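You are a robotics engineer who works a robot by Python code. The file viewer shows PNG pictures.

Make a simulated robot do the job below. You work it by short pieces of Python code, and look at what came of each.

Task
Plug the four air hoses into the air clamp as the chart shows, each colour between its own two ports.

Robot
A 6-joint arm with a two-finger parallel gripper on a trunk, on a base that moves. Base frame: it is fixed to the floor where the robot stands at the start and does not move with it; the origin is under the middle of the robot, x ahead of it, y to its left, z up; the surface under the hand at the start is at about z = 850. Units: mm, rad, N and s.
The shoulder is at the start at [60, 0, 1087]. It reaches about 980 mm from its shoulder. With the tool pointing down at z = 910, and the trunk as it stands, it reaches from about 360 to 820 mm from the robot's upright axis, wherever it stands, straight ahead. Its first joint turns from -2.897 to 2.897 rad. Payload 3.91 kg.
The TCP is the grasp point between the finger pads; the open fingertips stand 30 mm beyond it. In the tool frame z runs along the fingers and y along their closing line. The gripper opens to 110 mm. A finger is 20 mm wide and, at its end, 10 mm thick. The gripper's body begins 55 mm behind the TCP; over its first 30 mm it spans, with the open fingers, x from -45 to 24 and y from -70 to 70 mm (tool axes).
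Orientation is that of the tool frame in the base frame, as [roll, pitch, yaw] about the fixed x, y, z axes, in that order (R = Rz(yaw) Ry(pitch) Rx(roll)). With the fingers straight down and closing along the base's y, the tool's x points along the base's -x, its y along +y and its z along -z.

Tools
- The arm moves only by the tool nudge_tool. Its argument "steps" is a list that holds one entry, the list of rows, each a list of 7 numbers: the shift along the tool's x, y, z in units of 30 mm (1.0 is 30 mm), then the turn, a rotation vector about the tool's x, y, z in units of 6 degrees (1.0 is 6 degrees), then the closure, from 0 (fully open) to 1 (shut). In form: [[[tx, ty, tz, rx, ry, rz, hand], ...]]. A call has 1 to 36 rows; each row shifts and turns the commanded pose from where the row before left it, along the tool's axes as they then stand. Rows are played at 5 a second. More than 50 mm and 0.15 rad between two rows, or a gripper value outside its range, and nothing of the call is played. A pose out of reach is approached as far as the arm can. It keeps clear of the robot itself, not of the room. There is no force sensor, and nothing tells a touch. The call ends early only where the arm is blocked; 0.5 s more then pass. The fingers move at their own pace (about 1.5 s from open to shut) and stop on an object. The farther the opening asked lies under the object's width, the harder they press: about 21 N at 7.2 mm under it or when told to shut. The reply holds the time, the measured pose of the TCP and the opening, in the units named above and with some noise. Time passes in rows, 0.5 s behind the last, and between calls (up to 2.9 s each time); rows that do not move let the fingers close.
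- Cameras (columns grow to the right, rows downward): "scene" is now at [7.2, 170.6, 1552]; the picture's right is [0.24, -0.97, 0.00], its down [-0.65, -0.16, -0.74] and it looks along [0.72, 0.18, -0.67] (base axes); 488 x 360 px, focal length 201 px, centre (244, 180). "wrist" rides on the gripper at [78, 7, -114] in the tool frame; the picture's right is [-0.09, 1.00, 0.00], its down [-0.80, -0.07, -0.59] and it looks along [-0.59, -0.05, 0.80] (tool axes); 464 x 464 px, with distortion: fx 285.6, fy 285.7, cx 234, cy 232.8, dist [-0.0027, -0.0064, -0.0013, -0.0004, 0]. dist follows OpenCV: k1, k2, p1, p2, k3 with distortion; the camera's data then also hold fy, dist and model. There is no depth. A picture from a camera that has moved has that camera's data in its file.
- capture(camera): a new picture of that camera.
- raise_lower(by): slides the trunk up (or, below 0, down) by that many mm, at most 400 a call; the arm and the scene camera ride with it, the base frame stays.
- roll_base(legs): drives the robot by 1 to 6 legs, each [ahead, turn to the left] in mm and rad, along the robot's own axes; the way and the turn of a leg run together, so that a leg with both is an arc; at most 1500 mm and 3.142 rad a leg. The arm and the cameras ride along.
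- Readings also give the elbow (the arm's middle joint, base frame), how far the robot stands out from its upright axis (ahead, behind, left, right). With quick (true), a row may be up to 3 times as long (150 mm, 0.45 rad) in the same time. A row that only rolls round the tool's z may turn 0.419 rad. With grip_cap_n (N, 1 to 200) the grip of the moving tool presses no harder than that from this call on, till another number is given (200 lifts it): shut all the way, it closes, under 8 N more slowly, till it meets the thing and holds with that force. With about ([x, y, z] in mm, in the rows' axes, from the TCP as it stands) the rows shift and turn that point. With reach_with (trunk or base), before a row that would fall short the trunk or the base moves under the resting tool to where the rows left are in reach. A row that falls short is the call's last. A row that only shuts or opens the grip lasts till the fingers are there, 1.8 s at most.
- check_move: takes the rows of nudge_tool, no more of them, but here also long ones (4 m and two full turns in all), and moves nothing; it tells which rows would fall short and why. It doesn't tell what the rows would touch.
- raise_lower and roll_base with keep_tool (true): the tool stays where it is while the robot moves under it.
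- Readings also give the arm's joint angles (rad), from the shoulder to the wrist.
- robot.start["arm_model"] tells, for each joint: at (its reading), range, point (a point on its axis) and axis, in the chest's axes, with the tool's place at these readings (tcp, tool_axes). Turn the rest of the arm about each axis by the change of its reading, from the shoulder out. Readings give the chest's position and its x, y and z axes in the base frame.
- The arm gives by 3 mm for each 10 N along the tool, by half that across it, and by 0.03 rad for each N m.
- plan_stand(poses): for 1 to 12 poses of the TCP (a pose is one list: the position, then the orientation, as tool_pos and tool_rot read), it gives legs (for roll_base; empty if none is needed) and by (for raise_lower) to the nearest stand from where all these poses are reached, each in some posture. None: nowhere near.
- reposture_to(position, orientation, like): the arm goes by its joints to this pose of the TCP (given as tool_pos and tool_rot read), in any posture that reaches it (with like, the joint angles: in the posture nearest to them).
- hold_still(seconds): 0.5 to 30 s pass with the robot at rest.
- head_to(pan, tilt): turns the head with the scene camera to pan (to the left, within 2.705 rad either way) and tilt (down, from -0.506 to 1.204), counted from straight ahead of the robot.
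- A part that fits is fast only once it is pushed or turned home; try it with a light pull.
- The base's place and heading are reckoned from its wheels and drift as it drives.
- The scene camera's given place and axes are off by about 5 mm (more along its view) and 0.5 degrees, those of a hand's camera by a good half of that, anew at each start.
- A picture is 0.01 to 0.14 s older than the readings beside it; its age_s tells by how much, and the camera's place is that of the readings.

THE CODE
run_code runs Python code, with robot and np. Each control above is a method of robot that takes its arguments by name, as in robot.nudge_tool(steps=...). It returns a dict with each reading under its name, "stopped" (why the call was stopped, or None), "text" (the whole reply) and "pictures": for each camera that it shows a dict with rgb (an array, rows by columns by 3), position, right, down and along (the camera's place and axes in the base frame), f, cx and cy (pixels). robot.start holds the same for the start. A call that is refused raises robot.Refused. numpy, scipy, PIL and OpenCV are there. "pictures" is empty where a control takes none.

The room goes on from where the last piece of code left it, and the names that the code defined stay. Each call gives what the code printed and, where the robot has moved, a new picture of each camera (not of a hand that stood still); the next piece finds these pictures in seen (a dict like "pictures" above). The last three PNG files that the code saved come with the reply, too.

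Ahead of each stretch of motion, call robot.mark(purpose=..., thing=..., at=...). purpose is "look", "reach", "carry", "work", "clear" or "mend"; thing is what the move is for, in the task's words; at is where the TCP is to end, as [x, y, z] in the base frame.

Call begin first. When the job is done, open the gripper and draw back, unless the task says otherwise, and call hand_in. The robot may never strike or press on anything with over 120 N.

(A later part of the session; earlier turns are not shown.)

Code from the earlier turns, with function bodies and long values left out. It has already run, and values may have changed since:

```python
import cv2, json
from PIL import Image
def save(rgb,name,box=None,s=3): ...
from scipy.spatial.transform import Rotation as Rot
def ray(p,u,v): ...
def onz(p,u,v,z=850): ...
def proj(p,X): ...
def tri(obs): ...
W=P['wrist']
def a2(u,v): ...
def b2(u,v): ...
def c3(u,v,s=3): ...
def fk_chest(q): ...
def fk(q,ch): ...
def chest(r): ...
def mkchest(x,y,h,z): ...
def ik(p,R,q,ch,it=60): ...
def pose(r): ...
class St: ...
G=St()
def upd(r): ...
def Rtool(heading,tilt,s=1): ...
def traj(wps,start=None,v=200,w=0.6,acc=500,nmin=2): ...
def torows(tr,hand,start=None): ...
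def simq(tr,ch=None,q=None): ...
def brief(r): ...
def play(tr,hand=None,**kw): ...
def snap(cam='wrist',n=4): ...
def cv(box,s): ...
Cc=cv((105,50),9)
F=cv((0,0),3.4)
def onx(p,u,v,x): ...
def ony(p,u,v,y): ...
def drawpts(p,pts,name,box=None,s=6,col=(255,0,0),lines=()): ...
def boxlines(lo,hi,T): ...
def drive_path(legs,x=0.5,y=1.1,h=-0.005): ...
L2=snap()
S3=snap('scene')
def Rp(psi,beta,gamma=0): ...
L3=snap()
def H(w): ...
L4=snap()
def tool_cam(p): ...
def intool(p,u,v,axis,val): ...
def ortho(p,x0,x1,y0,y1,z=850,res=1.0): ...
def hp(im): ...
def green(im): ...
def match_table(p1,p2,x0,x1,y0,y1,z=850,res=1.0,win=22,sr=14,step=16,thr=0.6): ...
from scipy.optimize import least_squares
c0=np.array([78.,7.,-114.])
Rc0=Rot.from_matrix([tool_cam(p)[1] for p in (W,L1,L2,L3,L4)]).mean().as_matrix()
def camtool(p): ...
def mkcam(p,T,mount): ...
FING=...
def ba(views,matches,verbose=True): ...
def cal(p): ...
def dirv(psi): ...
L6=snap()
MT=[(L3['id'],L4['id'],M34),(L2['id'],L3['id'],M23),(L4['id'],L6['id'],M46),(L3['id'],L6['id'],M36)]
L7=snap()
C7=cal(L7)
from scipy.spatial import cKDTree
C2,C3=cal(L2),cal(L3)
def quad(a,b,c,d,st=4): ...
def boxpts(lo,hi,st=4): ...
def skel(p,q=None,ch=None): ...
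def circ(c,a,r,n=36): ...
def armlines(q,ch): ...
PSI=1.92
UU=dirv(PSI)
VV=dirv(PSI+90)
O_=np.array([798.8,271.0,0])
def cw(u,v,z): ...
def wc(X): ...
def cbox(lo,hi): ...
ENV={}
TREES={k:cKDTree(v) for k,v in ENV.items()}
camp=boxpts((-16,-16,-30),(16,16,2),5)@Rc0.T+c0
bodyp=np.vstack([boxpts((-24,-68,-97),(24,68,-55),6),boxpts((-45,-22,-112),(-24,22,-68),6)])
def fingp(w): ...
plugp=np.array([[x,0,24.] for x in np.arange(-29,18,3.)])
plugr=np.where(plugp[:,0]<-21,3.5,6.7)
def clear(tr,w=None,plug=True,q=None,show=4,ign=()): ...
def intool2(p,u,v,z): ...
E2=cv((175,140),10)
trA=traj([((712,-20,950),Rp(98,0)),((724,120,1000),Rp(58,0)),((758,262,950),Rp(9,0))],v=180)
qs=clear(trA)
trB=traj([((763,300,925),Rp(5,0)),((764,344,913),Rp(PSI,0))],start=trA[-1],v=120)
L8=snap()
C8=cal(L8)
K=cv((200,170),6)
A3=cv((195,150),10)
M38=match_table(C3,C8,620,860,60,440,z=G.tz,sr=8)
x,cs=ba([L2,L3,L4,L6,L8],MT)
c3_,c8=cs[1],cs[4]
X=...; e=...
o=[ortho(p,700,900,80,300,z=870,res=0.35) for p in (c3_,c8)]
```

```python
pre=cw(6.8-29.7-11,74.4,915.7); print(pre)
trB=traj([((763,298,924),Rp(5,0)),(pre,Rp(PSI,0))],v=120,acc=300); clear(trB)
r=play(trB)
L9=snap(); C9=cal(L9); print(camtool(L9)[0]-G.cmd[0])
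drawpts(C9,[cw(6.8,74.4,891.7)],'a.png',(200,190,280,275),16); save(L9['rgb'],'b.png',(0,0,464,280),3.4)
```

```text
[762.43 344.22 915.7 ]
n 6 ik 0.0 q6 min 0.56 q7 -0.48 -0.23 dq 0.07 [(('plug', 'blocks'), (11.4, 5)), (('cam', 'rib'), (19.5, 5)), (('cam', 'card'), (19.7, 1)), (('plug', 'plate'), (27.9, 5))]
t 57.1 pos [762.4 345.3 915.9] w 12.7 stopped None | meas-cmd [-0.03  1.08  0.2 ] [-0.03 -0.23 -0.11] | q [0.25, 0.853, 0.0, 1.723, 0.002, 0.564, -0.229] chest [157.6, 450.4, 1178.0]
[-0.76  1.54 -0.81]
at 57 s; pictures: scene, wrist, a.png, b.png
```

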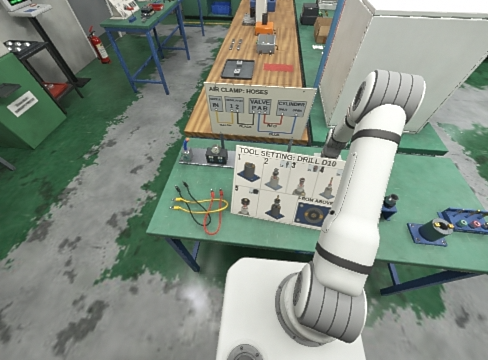

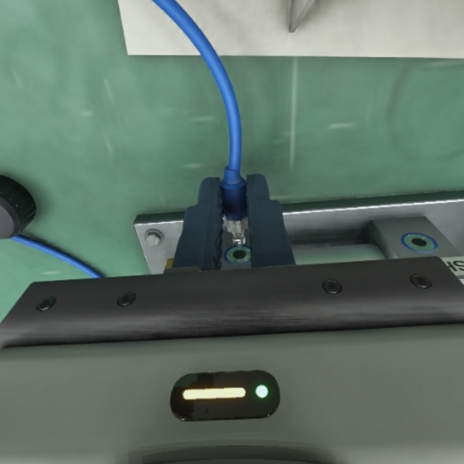

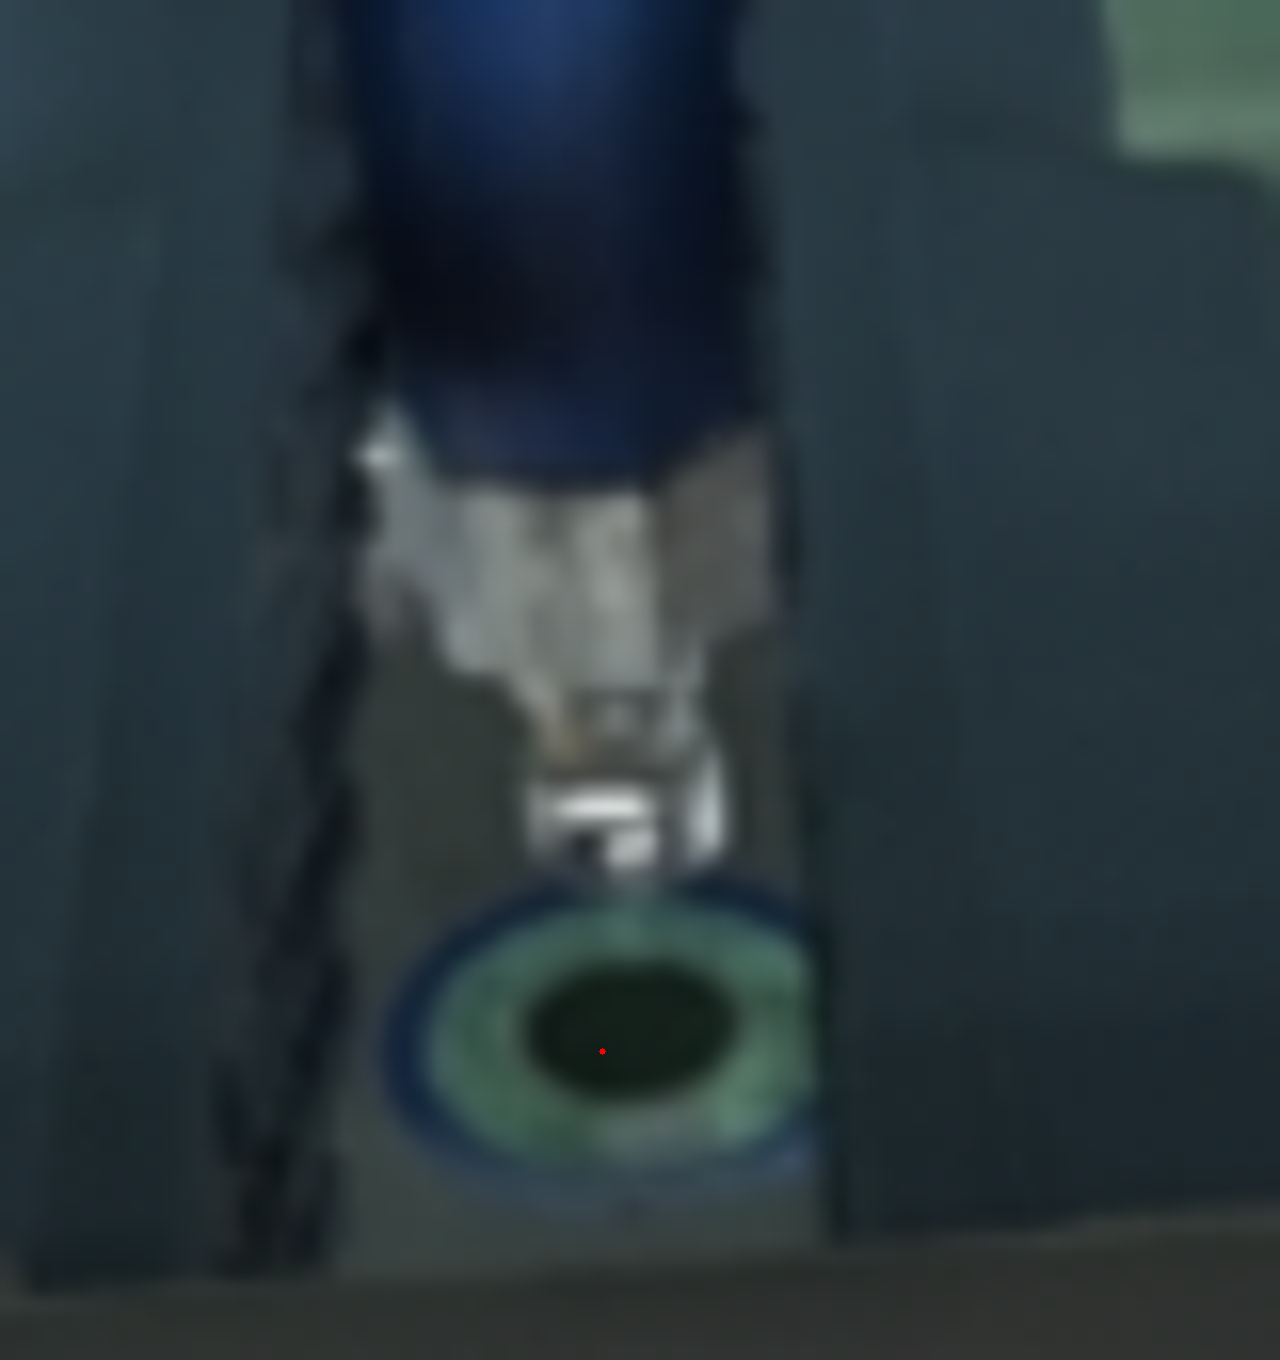

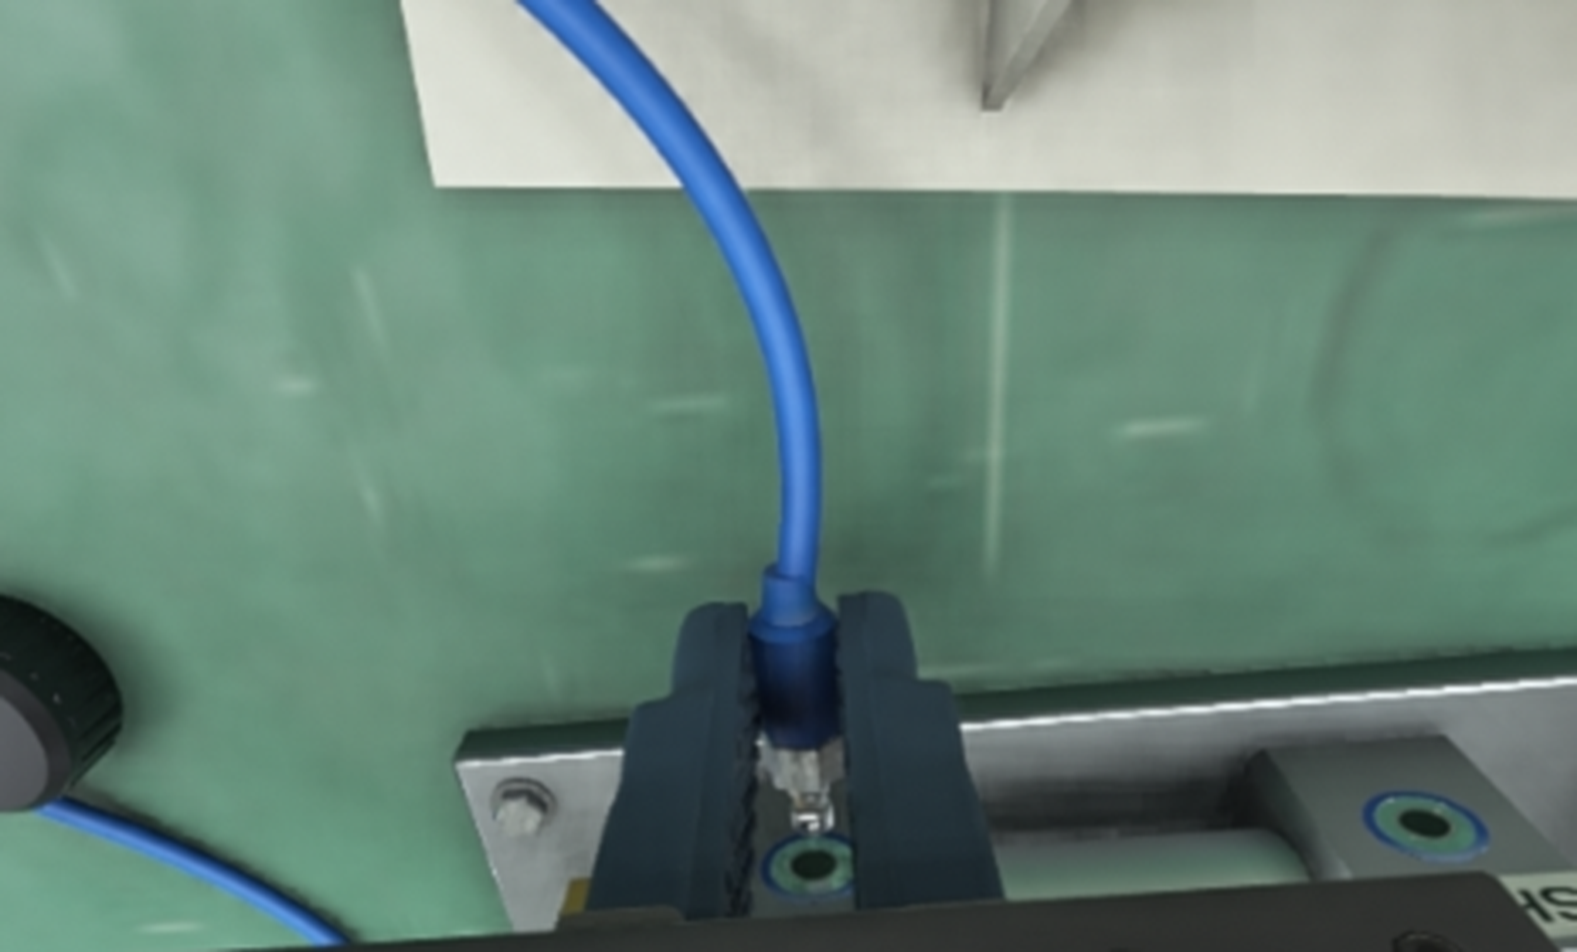

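```python
def ba(views,matches,points=(),verbose=True,fixmount=None):
    ids={p['id']:i for i,p in enumerate(views)}; n=len(views); m=len(points)
    X0=[tri([(cal(G.pics[i]),*uv) for i,uv in pt])[0] for pt in points]
    T0=[camtool(p) for p in views]
    MM=[(ids[a],ids[b],np.array([q[3] for q in M]),np.array([q[4] for q in M])) for a,b,M in matches if len(M)]
    p0=views[0]; Kc=np.array([[p0['f'],0,p0['cx']],[0,p0['fy'],p0['cy']],[0,0,1.]])
    und=lambda uv:np.c_[cv2.undistortPoints(uv.reshape(-1,1,2).astype(float),Kc,np.array(p0['dist'],float))[:,0],np.ones(len(uv))]
    MM=[(a,b,und(u),und(v)) for a,b,u,v in MM]
    def cams(x):
        return [mkcam(p,(T0[i][0]+x[9+6*i:12+6*i],Rot.from_rotvec(x[12+6*i:15+6*i]).as_matrix()@T0[i][1]),x[:6]) for i,p in enumerate(views)]
    def hit(c,d,z):
        d=d@np.stack([c['right'],c['down'],c['along']]); return c['position'][:2]+d[:,:2]*((z-c['position'][2])/d[:,2:3])
    def res(x):
        cs=cams(x); r=[x[:3]/2.0,x[3:6]/0.005,[(x[6])/1.0,x[7]/1.0,x[8]/1.0]]
        d=x[9:9+6*n].reshape(-1,6); r+=[(d[:,:3]/0.7).ravel(),(d[:,3:]/0.002).ravel()]
        c=mkcam(views[0],(np.zeros(3),np.eye(3)),x[:6])
        for (xx,s,w),uv in FING: r.append((proj(c,[xx,s*(w/2+x[7]),30+x[8]])-uv)/0.7)
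        for a,b,u,v in MM:
            e=(hit(cs[a],u,850+x[6])-hit(cs[b],v,850+x[6])).ravel()
            r.append(np.sign(e)*np.sqrt(np.log1p((e/0.4)**2)))
        for k,pt in enumerate(points):
            X=X0[k]+x[9+6*n+3*k:12+6*n+3*k]
            for i,uv in pt: r.append((proj(cs[ids[i]],X)-uv)/0.3)
        return np.concatenate(r)
    s=least_squares(res,np.zeros(9+6*n+3*m),x_scale=np.r_[[1]*3,[.003]*3,1,1,1,([1]*3+[.003]*3)*n,[1]*3*m])
    x=s.x; sd=np.sqrt(np.diag(np.linalg.inv(s.jac.T@s.jac))); cs=cams(x)
    Xs=[X0[k]+x[9+6*n+3*k:12+6*n+3*k] for k in range(m)]
    if verbose:
        print('mount',x[:3],np.degrees(x[3:6]),'table',round(850+x[6],2),'pad',round(x[7],2),'tip',round(x[8],2),'cost',round(s.cost,1)); print('sd',sd[:3],np.degrees(sd[3:6]),sd[6:9])
        for i,p in enumerate(views): print(p['id'],x[9+6*i:12+6*i],np.degrees(x[12+6*i:15+6*i]),'vs cmd',cs[i]['tool'][0]-p['cmd'][0])
        for k,X in enumerate(Xs): print('pt',k,X,wc(X),[np.round(proj(cs[ids[i]],X)-uv,1).tolist() for i,uv in points[k]])
    return x,{p['id']:c for p,c in zip(views,cs)},Xs
def blob(p,uv,r=9):
    """centre of the dark hole near uv"""
    s=8; u0,v0=int(round(uv[0]))-r,int(round(uv[1]))-r
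    g=cv2.resize(p['rgb'][v0:v0+2*r+1,u0:u0+2*r+1,1].astype(np.float32),None,fx=s,fy=s,interpolation=cv2.INTER_CUBIC)
    ci=int((uv[1]-v0+.5)*s); cj=int((uv[0]-u0+.5)*s); lo=np.median(g[ci-6:ci+7,cj-6:cj+7]); hi=np.percentile(g,75)
    nlab,lab=cv2.connectedComponents((g<(lo+hi)/2).astype(np.uint8)); mk=(lab==lab[ci,cj]); ys,xs=np.nonzero(mk)
    return np.array([u0+(xs.mean()+.5)/s-.5,v0+(ys.mean()+.5)/s-.5]),((np.ptp(xs)+1)/s,(np.ptp(ys)+1)/s)
N=cv((200,190),16)
h8=blob(L8,K(849,386)); h9=blob(L9,N(632,1032)); s9=blob(L9,F(1428,823),11); print(h8,K(849,386),h9,N(632,1032),s9)
M67=match_table(cal(L6),cal(L7),620,820,-110,20,z=G.tz,res=0.6,sr=6,step=22); M89=match_table(cal(L8),cal(L9),660,860,180,440,z=G.tz,res=0.6,sr=6,step=18,win=20); M39=match_table(cal(L3),cal(L9),660,860,180,500,z=G.tz,sr=6,win=16)
print(len(M67),len(M89),len(M39))
MT+=[(L6['id'],L7['id'],M67),(L8['id'],L9['id'],M89),(L3['id'],L9['id'],M39)]
PTS=[[(L8['id'],h8[0]),(L9['id'],h9[0]),(L3['id'],A3(563,228))],[(L9['id'],s9[0]),(L3['id'],A3(1293,277))],
     [(L8['id'],F(987,190)),(L9['id'],F(435,186)),(L3['id'],F(757,309))]]
x,cs,Xs=ba([L2,L3,L4,L6,L7,L8,L9],MT,PTS); G.mount=x[:6]; G.tz=850+x[6]
c9=cs[L9['id']]; c7=cs[L7['id']]
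print('tool z above table at grasp',c7['tool'][0][2]-G.tz)
print('port in tool',c9['tool'][1].T@(Xs[0]-c9['tool'][0]))
zp=c7['tool'][0][2]-G.tz-6.7
print('ball',intool2(c9,*N(625,810),zp),'hole size',h9[1][0]/285.6*np.dot(Xs[0]-c9['position'],c9['along']))
cr=lambda p:np.array(Image.fromarray(p['rgb']).crop((212,158,260,256)).resize((480,980),Image.BICUBIC))
im=np.hstack([cr(L7),cr(L8),cr(L9)]); im=(255*(im/255.)**0.7).astype(np.uint8); im[::50,::4]=255
Image.fromarray(im).save('a.png')
```

```text
(array([341.17, 233.93]), (np.float64(11.125), np.float64(6.625))) (341.08333333333337, 233.91666666666669) (array([238.79, 253.9 ]), (np.float64(13.375), np.float64(8.75))) (239.03125, 254.03125) (array([418.68, 241.77]), (np.float64(15.0), np.float64(8.25)))
31 17 35
mount [-1.91 -0.61  1.58] [-0.08 -0.06 -0.19] table 849.44 pad 1.03 tip -0.98 cost 116.9
sd [0.47 0.3  0.78] [0.08 0.1  0.08] [0.73 0.26 0.73]
2 [-0.02 -0.12 -0.09] [-0.03  0.01 -0.03] vs cmd [ 0.42  0.6  -1.12]
4 [-0.6   0.73  0.44] [0.06 0.04 0.06] vs cmd [0.7  0.87 0.22]
6 [-0.7   0.24  0.16] [ 0.04 -0.03  0.1 ] vs cmd [1.35 0.67 0.54]
8 [ 0.46  0.13 -1.06] [-0.    0.01 -0.  ] vs cmd [-0.19  0.15  0.17]
9 [-0.15  0.01  0.54] [-0.04  0.03 -0.05] vs cmd [-0.43 -0.26  0.49]
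10 [ 0.33 -0.21  0.29] [-0.07 -0.01 -0.03] vs cmd [ 0.62  0.99 -0.55]
11 [ 0.67 -0.79 -0.01] [-0.01  0.    0.01] vs cmd [-0.09  0.75 -0.82]
pt 0 [802.92 345.89 891.75] [  6.63  74.71 891.75] [[-0.0, -0.1], [0.0, 0.1], [0.0, 0.0]]
pt 1 [799.68 455.63 891.57] [  7.07 184.5  891.57] [[-0.1, 0.0], [0.2, -0.1]]
pt 2 [696.94 293.3  852.49] [-101.05   25.7   852.49] [[-0.0, 0.0], [0.0, 0.0], [-0.0, -0.1]]
tool z above table at grasp 32.051475851563964
port in tool [-40.54  -0.34  23.23]
ball [-31.27   0.26  25.35] hole size 8.359871531655813
at 57 s; pictures: a.png
```

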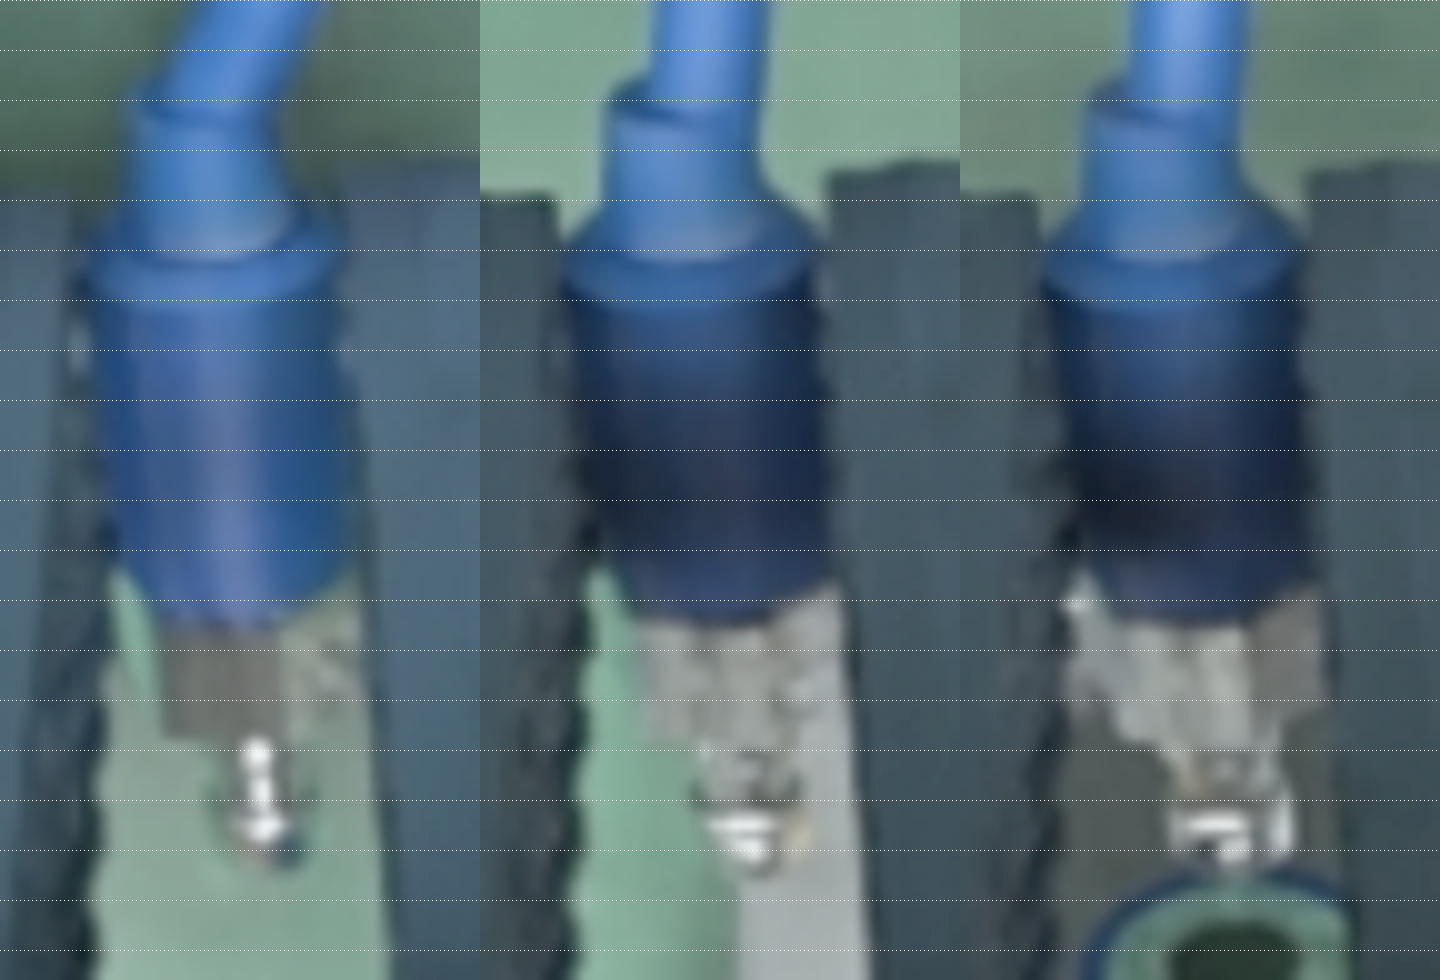

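```python
p0=G.cmd[0]+np.array([0,0,1.9])-0.6*VV
robot.mark(purpose="work",thing="blue hose into the OPEN port",at=list(np.round(p0+21*UU,1)))
tr=traj([(p0+3*UU,None),(p0+13*UU,None)],v=25,acc=100)
r=play(tr)
L10=snap(); print(camtool(L10)[0]-G.cmd[0])
def cmp(ps,name='a.png',box=(206,158,270,272),s=8,g=0.7):
    im=np.hstack([np.array(Image.fromarray(p['rgb']).crop(box).resize(((box[2]-box[0])*s,(box[3]-box[1])*s),Image.BICUBIC)) for p in ps])
    im=(255*(im/255.)**g).astype(np.uint8); im[::80,::8]=255; Image.fromarray(im).save(name)
cmp([L9,L10])
```

```text
t 58.1 pos [774.4 346.  918.2] w 12.7 stopped None | meas-cmd [-1.04  1.94  0.6 ] [ 0.09  0.12 -0.11] | q [0.246, 0.869, 0.0, 1.676, 0.002, 0.599, -0.225] chest [155.9, 451.0, 1178.6]
[-1.08  1.81 -0.56]
at 58 s; pictures: scene, wrist, a.png
```

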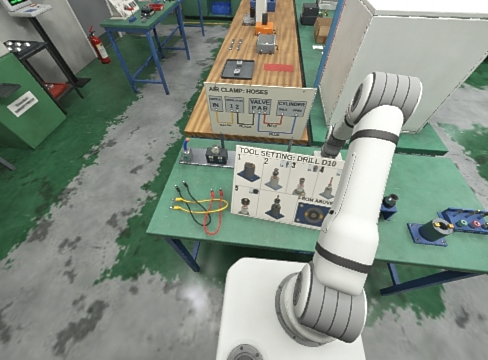

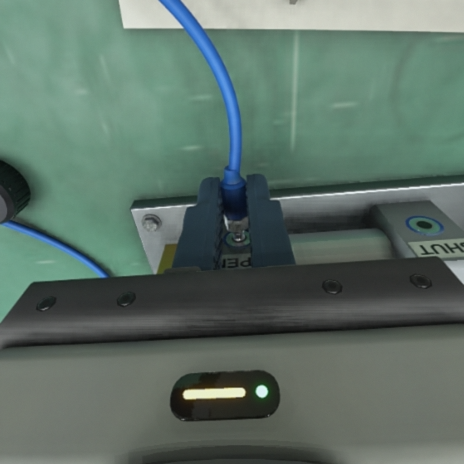

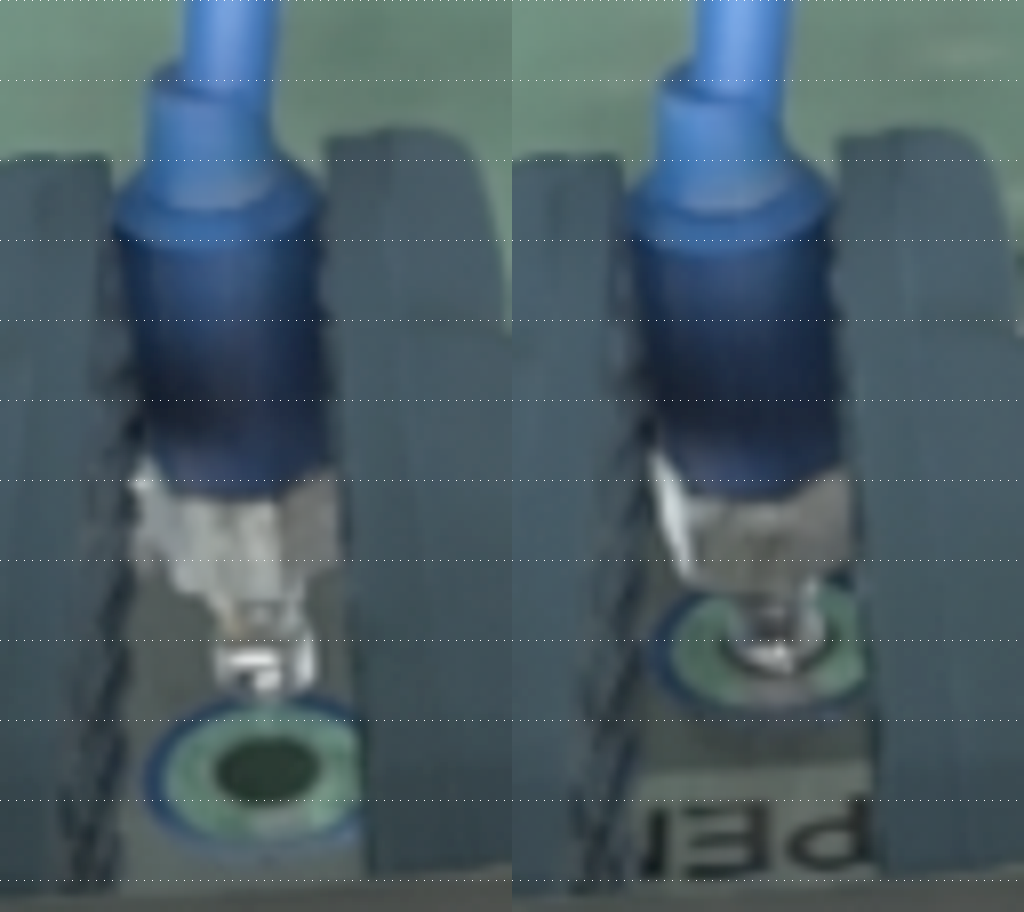

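```python
r=play(traj([(p0+22*UU,None)],v=20,acc=100))
L11=snap(); print(camtool(L11)[0]-G.cmd[0]); print(r['text'])
def locport(p,uv,Xp):
    """port's place in the tool frame, taking its height as known"""
    c=cal(p); return intool(c,*uv,2,c['tool'][0][2]-Xp[2])
for p in (L9,L10,L11):
    c=cal(p); uv=proj(c,Xs[1]); b=blob(p,uv,11); X=onz(c,*b[0],z=Xs[1][2]); print(b[0],'true tool est',wc(c['tool'][0]-(X-Xs[1])),'cmd',wc(p['cmd'][0]))
cmp([L9,L10,L11])
```

```text
t 59.3 pos [778.5 345.1 918.9] w 12.7 stopped None | meas-cmd [-5.93  0.74  1.3 ] [ 0.08  0.46 -0.11] | q [0.243, 0.881, 0.0, 1.648, 0.0, 0.621, -0.22] chest [154.5, 450.6, 1179.4]
[-6.85  0.08 -0.85]
time_s: 59.3
tool_pos: [778.5, 345.1, 918.9]
tool_rot: [3.14, -0.008, -3.11]
width: 12.7
joint angles: [0.243, 0.881, 0.0, 1.648, 0.0, 0.621, -0.22]
elbow: [543.6, 390.4, 1403.7]
joints allow a turn about the tool's z of: [3.142, -2.793]
trunk travel left (down, up): [-604.0, 6.0]
robot x, y, heading: [157.3, 449.5, 0.055]
stands out: [673.0, 260.0, 263.0, 263.0]
chest position: [154.5, 450.6, 1179.4]
chest axes: [[0.9986, 0.0529, 0.0011], [-0.0529, 0.9986, -0.0001], [-0.0011, 0.0, 1.0]]
head pan, tilt: [0.101, 0.93]
[418.68 241.77] true tool est [-33.99  75.09 914.89] cmd [-33.9  74.4 915.7]
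[423.86 224.49] true tool est [-22.77  74.14 917.04] cmd [-20.9  73.8 917.6]
[426.12 217.77] true tool est [-17.03  74.83 916.75] cmd [-11.9  73.8 917.6]
at 59 s; pictures: scene, wrist, a.png
```

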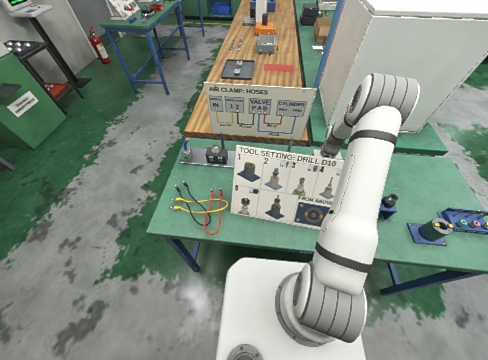

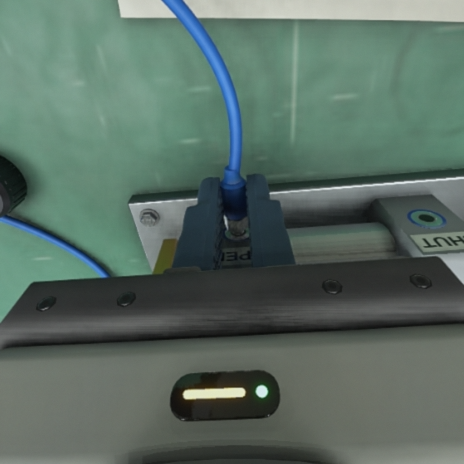

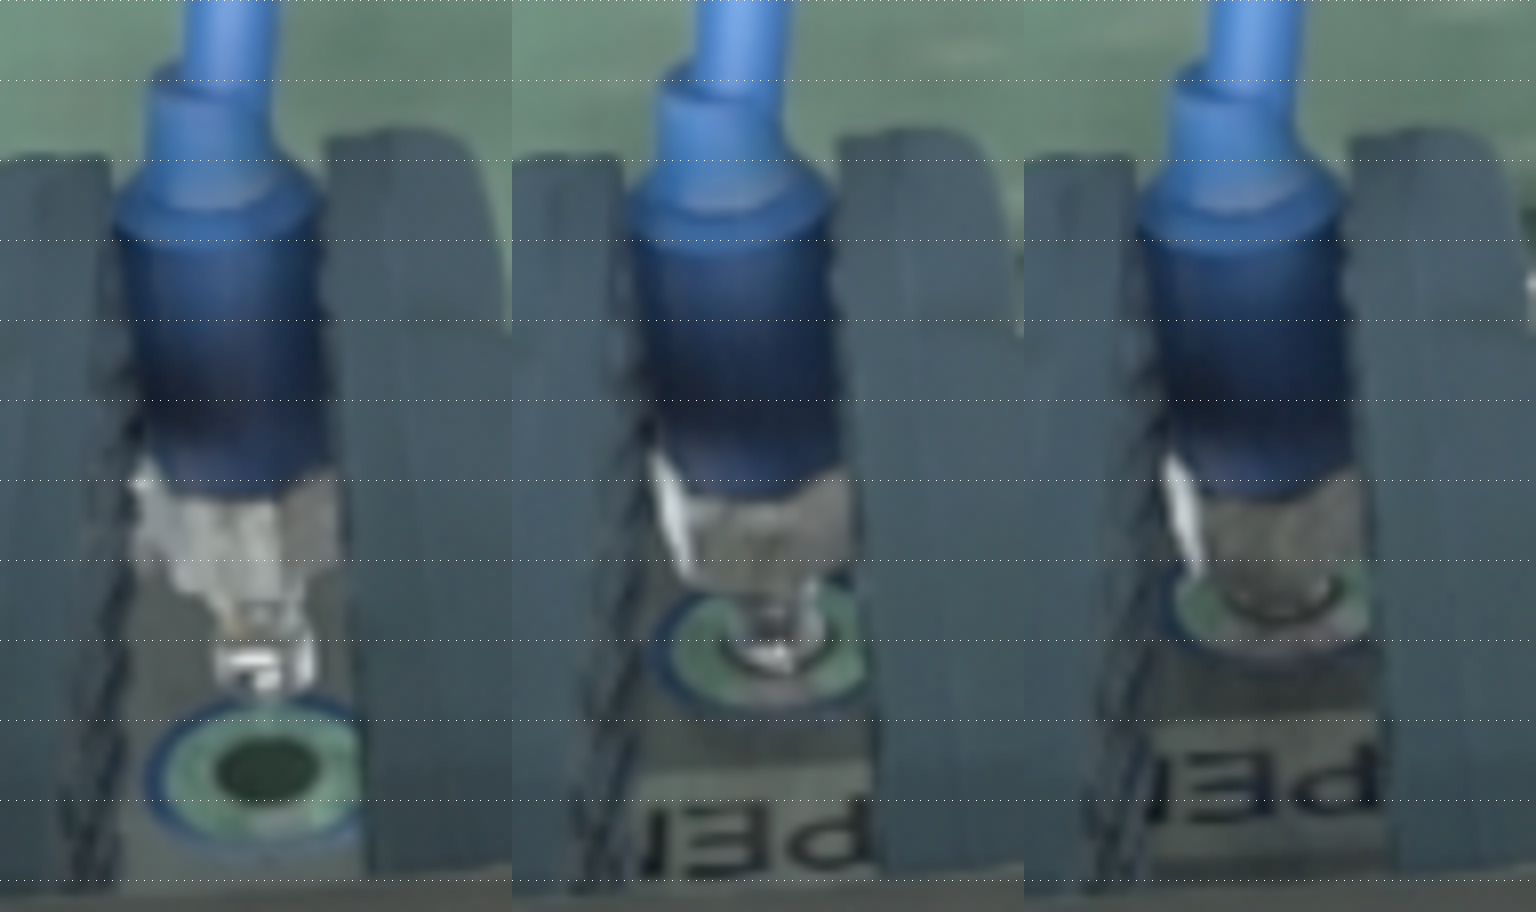

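```python
c9=cal(L9)
print('hex top front',intool(c9,*N(560,690),2,25.0-6.3),'sleeve top front',intool(c9,*N(560,490),2,25.0-6.8),'tip',intool(c9,*N(630,885),2,25.0-1.5))
r=play(traj([(p0+25*UU,None)],v=10,acc=100))
L12=snap(); print(camtool(L12)[0]-G.cmd[0])
for p in (L11,L12):
    c=cal(p); uv=proj(c,Xs[1]); b=blob(p,uv,11); X=onz(c,*b[0],z=Xs[1][2]); print(b[0],'true tool est',wc(c['tool'][0]-(X-Xs[1])),'cmd',wc(p['cmd'][0]))
cmp([L10,L11,L12])
```

```text
hex top front [-20.48  -1.34  18.7 ] sleeve top front [-11.58  -0.6   18.2 ] tip [-33.47   0.26  23.5 ]
t 60.1 pos [778.9 345.9 919. ] w 12.7 stopped None | meas-cmd [-8.53  1.44  1.4 ] [ 0.12  0.86 -0.17] | q [0.243, 0.887, 0.0, 1.635, -0.002, 0.637, -0.22] chest [153.8, 450.0, 1178.3]
[-7.82  0.82  0.73]
[426.12 217.77] true tool est [-17.03  74.83 916.75] cmd [-11.9  73.8 917.6]
[426.45 216.28] true tool est [-16.92  73.59 918.33] cmd [ -8.9  73.8 917.6]
at 60 s; pictures: scene, wrist, a.png
```

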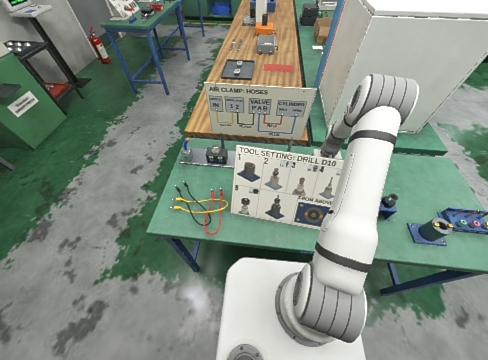

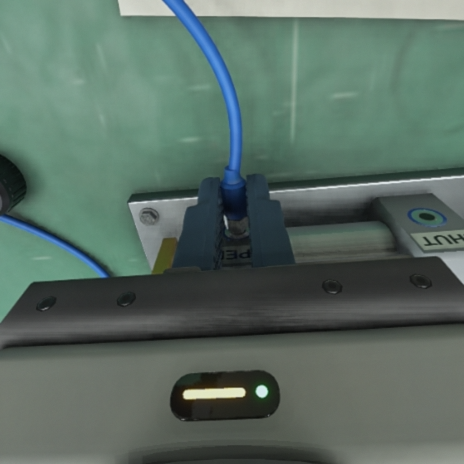

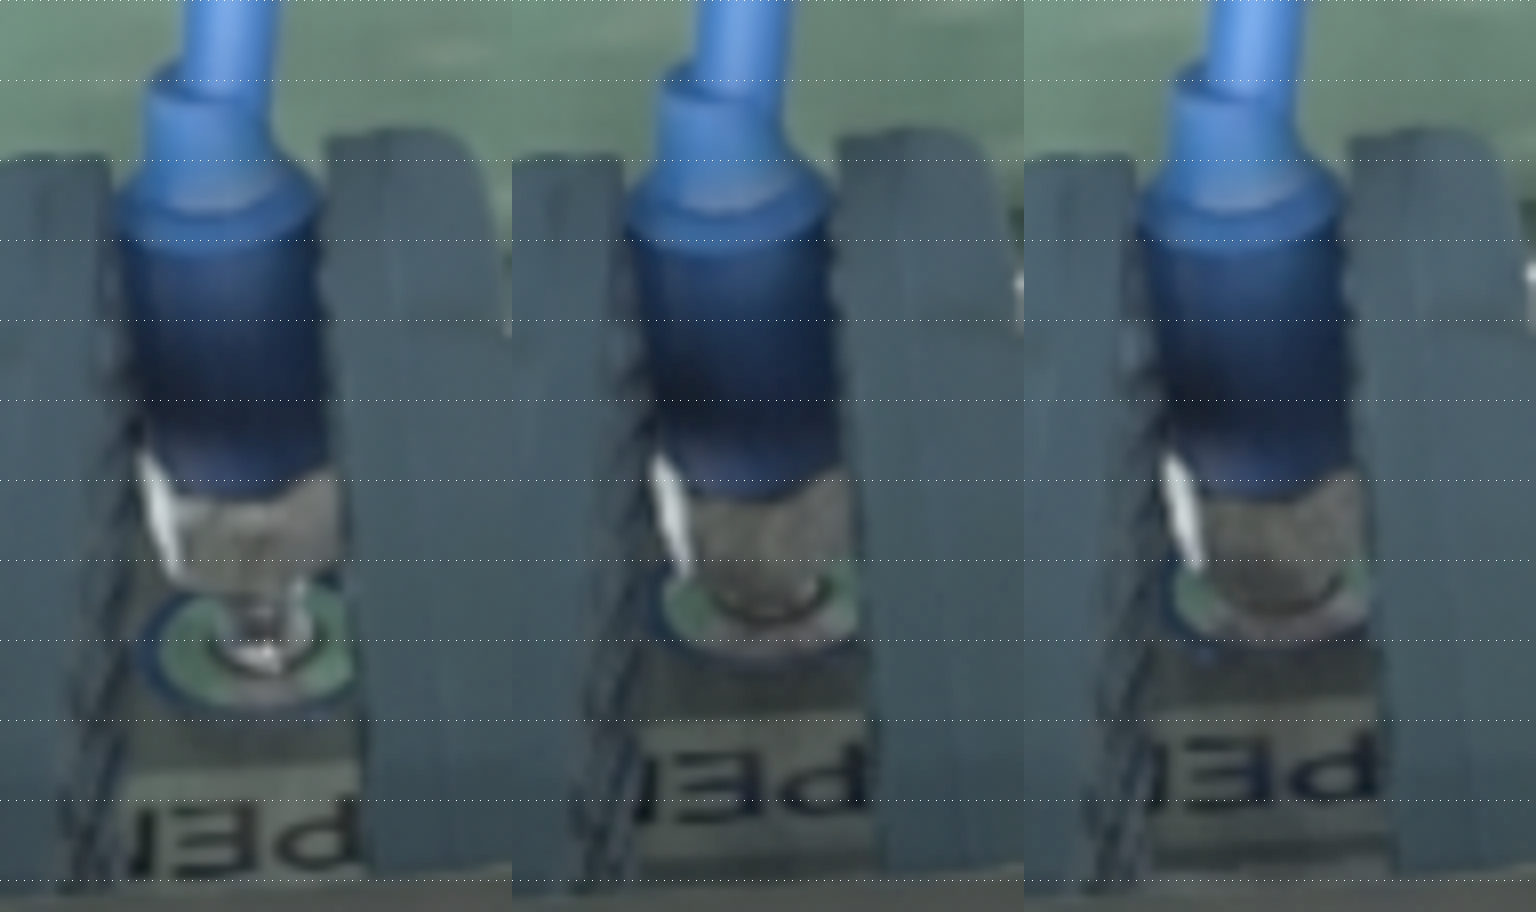

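```python
r=play(traj([(p0+28*UU,None)],v=10,acc=100))
L13=snap(); print(camtool(L13)[0]-G.cmd[0])
cmp([L11,L12,L13],box=(218,205,260,262),s=12)
def prof(p,u0=236,u1=241): 
    g=p['rgb'][:,u0:u1+1].astype(float).mean((1,2)); return g
for p in (L10,L11,L12,L13): print(np.round(prof(p)[214:252]).astype(int))
```

```text
t 60.9 pos [783.  346.  917.3] w 12.7 stopped None | meas-cmd [-7.43  1.44 -0.3 ] [ 0.07  0.69 -0.34] | q [0.241, 0.892, 0.0, 1.627, -0.002, 0.639, -0.215] chest [154.2, 449.8, 1178.3]
[-7.04  0.45 -0.1 ]
[ 27  30  32  34  35  35  48  82  95  86  71  59  58  60  61  61  63  66  58  56  63  50  43  43  69 117 100  68  52  67  74  69  53  43  42  40  38
  38]
[25 28 30 32 32 29 33 50 58 60 60 60 61 59 55 51 48 44 38 36 35 28 39 50 49 45 35 31 26 27 27 26 27 38 46 48 48 47]
[28 30 32 33 35 34 37 53 59 59 60 61 60 57 51 45 42 41 38 31 33 45 49 48 40 30 29 29 29 30 30 35 45 49 49 49 47 46]
[26 27 29 29 30 29 33 48 52 48 44 40 39 36 33 31 31 33 41 33 24 22 23 24 24 25 33 40 41 40 38 37 37 33 26 23 22 21]
at 61 s; pictures: scene, wrist, a.png
```

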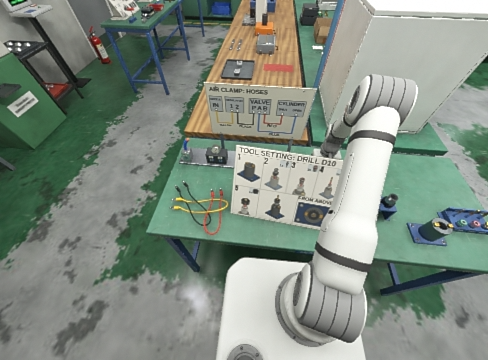

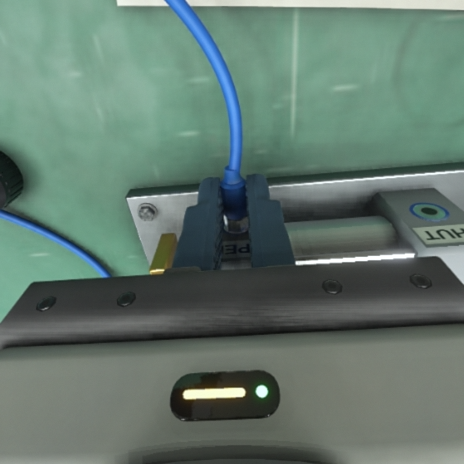

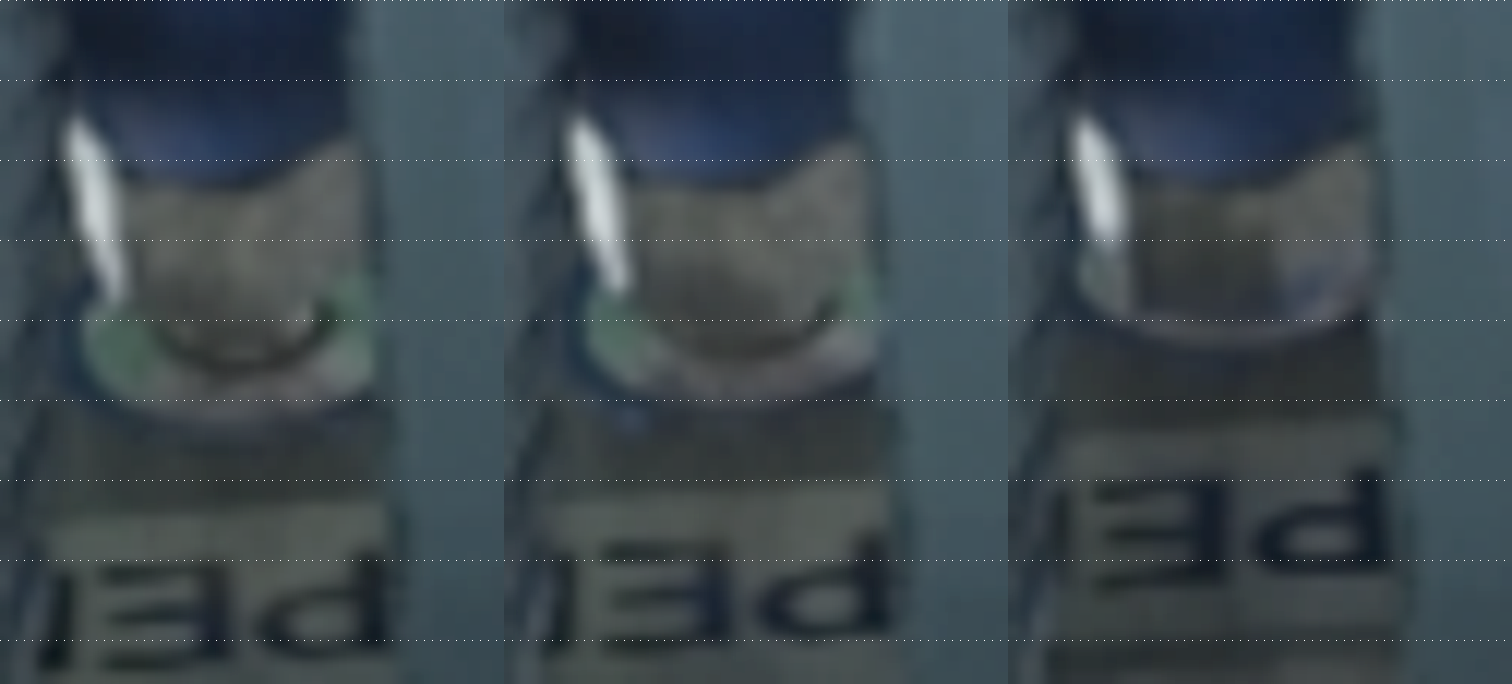

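```python
r=play(traj([(p0+17*UU,None)],v=25,acc=100))
L14=snap(); print(camtool(L14)[0]-G.cmd[0])
for p in (L13,L14):
    c=cal(p); uv=proj(c,Xs[1]); b=blob(p,uv,11); X=onz(c,*b[0],z=Xs[1][2]); print(b[0],'true tool est',wc(c['tool'][0]-(X-Xs[1])),'cmd',wc(p['cmd'][0]))
cmp([L12,L13,L14],box=(218,205,260,262),s=12)
```

```text
t 61.8 pos [784.  346.8 917.7] w 12.7 stopped None | meas-cmd [4.56 2.61 0.1 ] [ 0.11 -0.68 -0.22] | q [0.244, 0.876, 0.0, 1.658, 0.007, 0.597, -0.229] chest [157.0, 451.2, 1178.8]
[ 3.55  1.07 -0.71]
[428.69 210.73] true tool est [-12.98  74.43 917.5 ] cmd [ -5.9  73.8 917.6]
[428.81 211.38] true tool est [-13.55  74.12 916.89] cmd [-16.9  73.8 917.6]
at 62 s; pictures: scene, wrist, a.png
```

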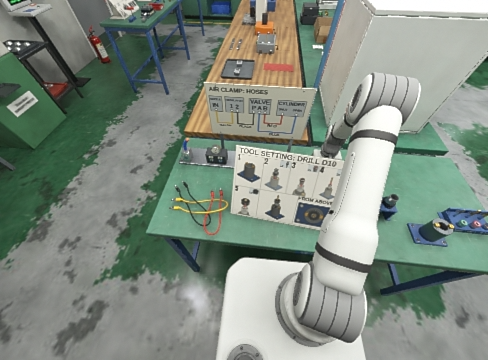

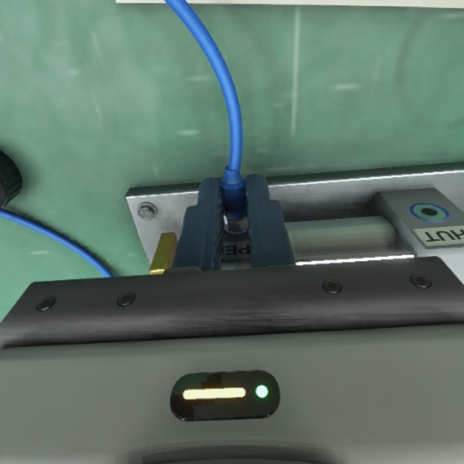

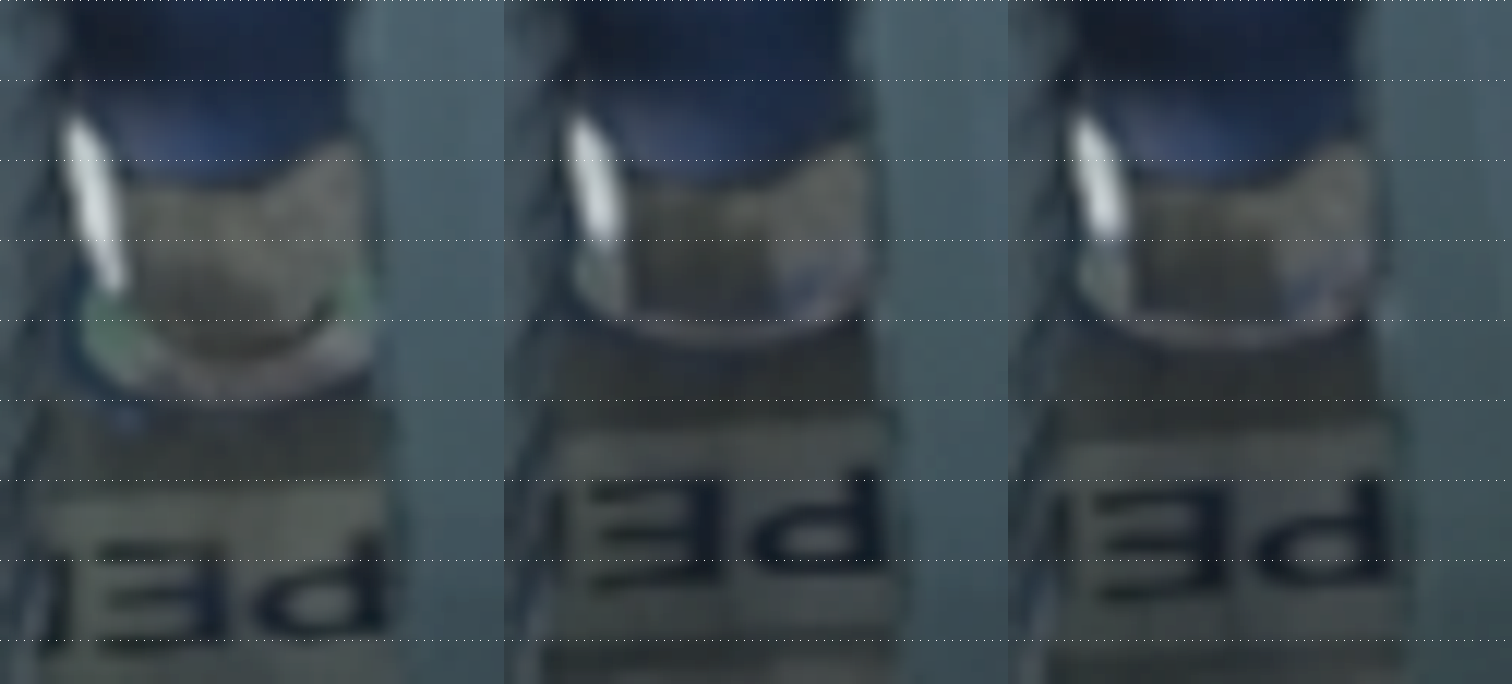

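```python
PZ=891.7; PU=6.75; OPENv=74.7; SHUTv=184.5
ENV['plugs']=cbox((PU-36,OPENv-7,PZ-7),(PU,OPENv+7,PZ+7)); TREES['plugs']=cKDTree(ENV['plugs'])
for n,uv in dict(r1=(637,581),r1tip=(638,566),r2=(663,578),r2tip=(662,563),y1=(530,623),y2=(537,598),k1=(532,567),k2=(559,555)).items(): print(n,onz(S3,*c3(*uv),z=857))
for n,uv in dict(y1=Cc(515,305),y2=Cc(682,262),k1=Cc(897,175),k2=Cc(1022,260)).items(): print(n,onz(cal(L2),uv[0]+.3,uv[1]-1,z=857))
pn=p0+20.3*UU
t1=traj([(pn,None)],v=25,acc=100); t1+=[t1[-1]]*1
t2=traj([(pn+[-2,0,30],Rp(PSI,4)),(cw(-22,190,955),Rp(PSI,8)),(cw(-22,400,958),Rp(PSI,9)),(cw(-30,490,975),Rp(PSI,6))],start=t1[-1],v=180)
clear(t2,w=30,plug=False,show=6);
```

```text
r1 [616.68 828.87 857.  ]
r1tip [643.79 834.16 857.  ]
r2 [628.06 790.96 857.  ]
r2tip [654.99 798.66 857.  ]
y1 [522.49 964.38 857.  ]
y2 [564.51 968.91 857.  ]
k1 [616.86 995.84 857.  ]
k2 [645.14 961.9  857.  ]
y1 [520.37 965.48 857.  ]
y2 [561.66 972.6  857.  ]
k1 [615.13 990.97 857.  ]
k2 [644.26 962.6  857.  ]
n 15 ik 0.0 q6 min 0.65 q7 -0.22 0.43 dq 0.12 [(('cam', 'card'), (0.9, 12)), (('fing', 'plugs'), (7.1, 0)), (('fing', 'blocks'), (14.3, 0)), (('fing', 'plate'), (36.8, 0)), (('fing', 'silencer'), (39.2, 8)), (('cam', 'rib'), (41.3, 0))]
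at 62 s; pictures: none, as the robot has not moved
```

```python
t2=traj([(pn+[-2,0,24],Rp(PSI,4)),(cw(-22,170,945),Rp(PSI,9)),(cw(-22,330,945),Rp(PSI,12)),(cw(-22,450,947),Rp(PSI,12)),(cw(-30,500,965),Rp(PSI,6))],start=t1[-1],v=180)
clear(t2,w=30,plug=False,show=6)
robot.mark(purpose="clear",thing="blue hose in the OPEN port",at=list(np.round(pn+[-2,0,24],1)))
r=play(t1,hand=[1.0]*(len(t1)-1)+[H(30)])
robot.mark(purpose="reach",thing="red hose, first plug",at=[628,792,881])
r=play(t2)
L15=snap(); print(camtool(L15)[0]-G.cmd[0])
save(L15['rgb'],'a.png',(0,0,464,280),3.4); save(seen['scene']['rgb'],'b.png',(140,120,260,250),9)
```

```text
n 15 ik 0.0 q6 min 0.66 q7 -0.22 0.44 dq 0.11 [(('cam', 'card'), (2.4, 12)), (('fing', 'plugs'), (7.2, 0)), (('fing', 'blocks'), (14.4, 0)), (('wrist', 'chart'), (36.5, 11)), (('fing', 'plate'), (37.1, 0)), (('fing', 'silencer'), (37.2, 9))]
t 62.9 pos [780.8 345.2 918.6] w 29.8 stopped None | meas-cmd [-1.94  0.9   1.  ] [ 0.04 -0.11 -0.17] | q [0.243, 0.878, 0.0, 1.651, 0.002, 0.609, -0.223] chest [155.8, 451.8, 1179.2]
t 66.4 pos [750.9 770.  965.3] w 29.8 stopped None | meas-cmd [-1.16  0.29  0.3 ] [ 0.04 -0.1  -0.11] | q [-0.464, 0.92, 0.0, 1.389, 0.061, 0.923, 0.447] chest [155.9, 451.9, 1179.2]
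[-0.37  0.01 -1.01]
at 66 s; pictures: scene, wrist, a.png, b.png
```

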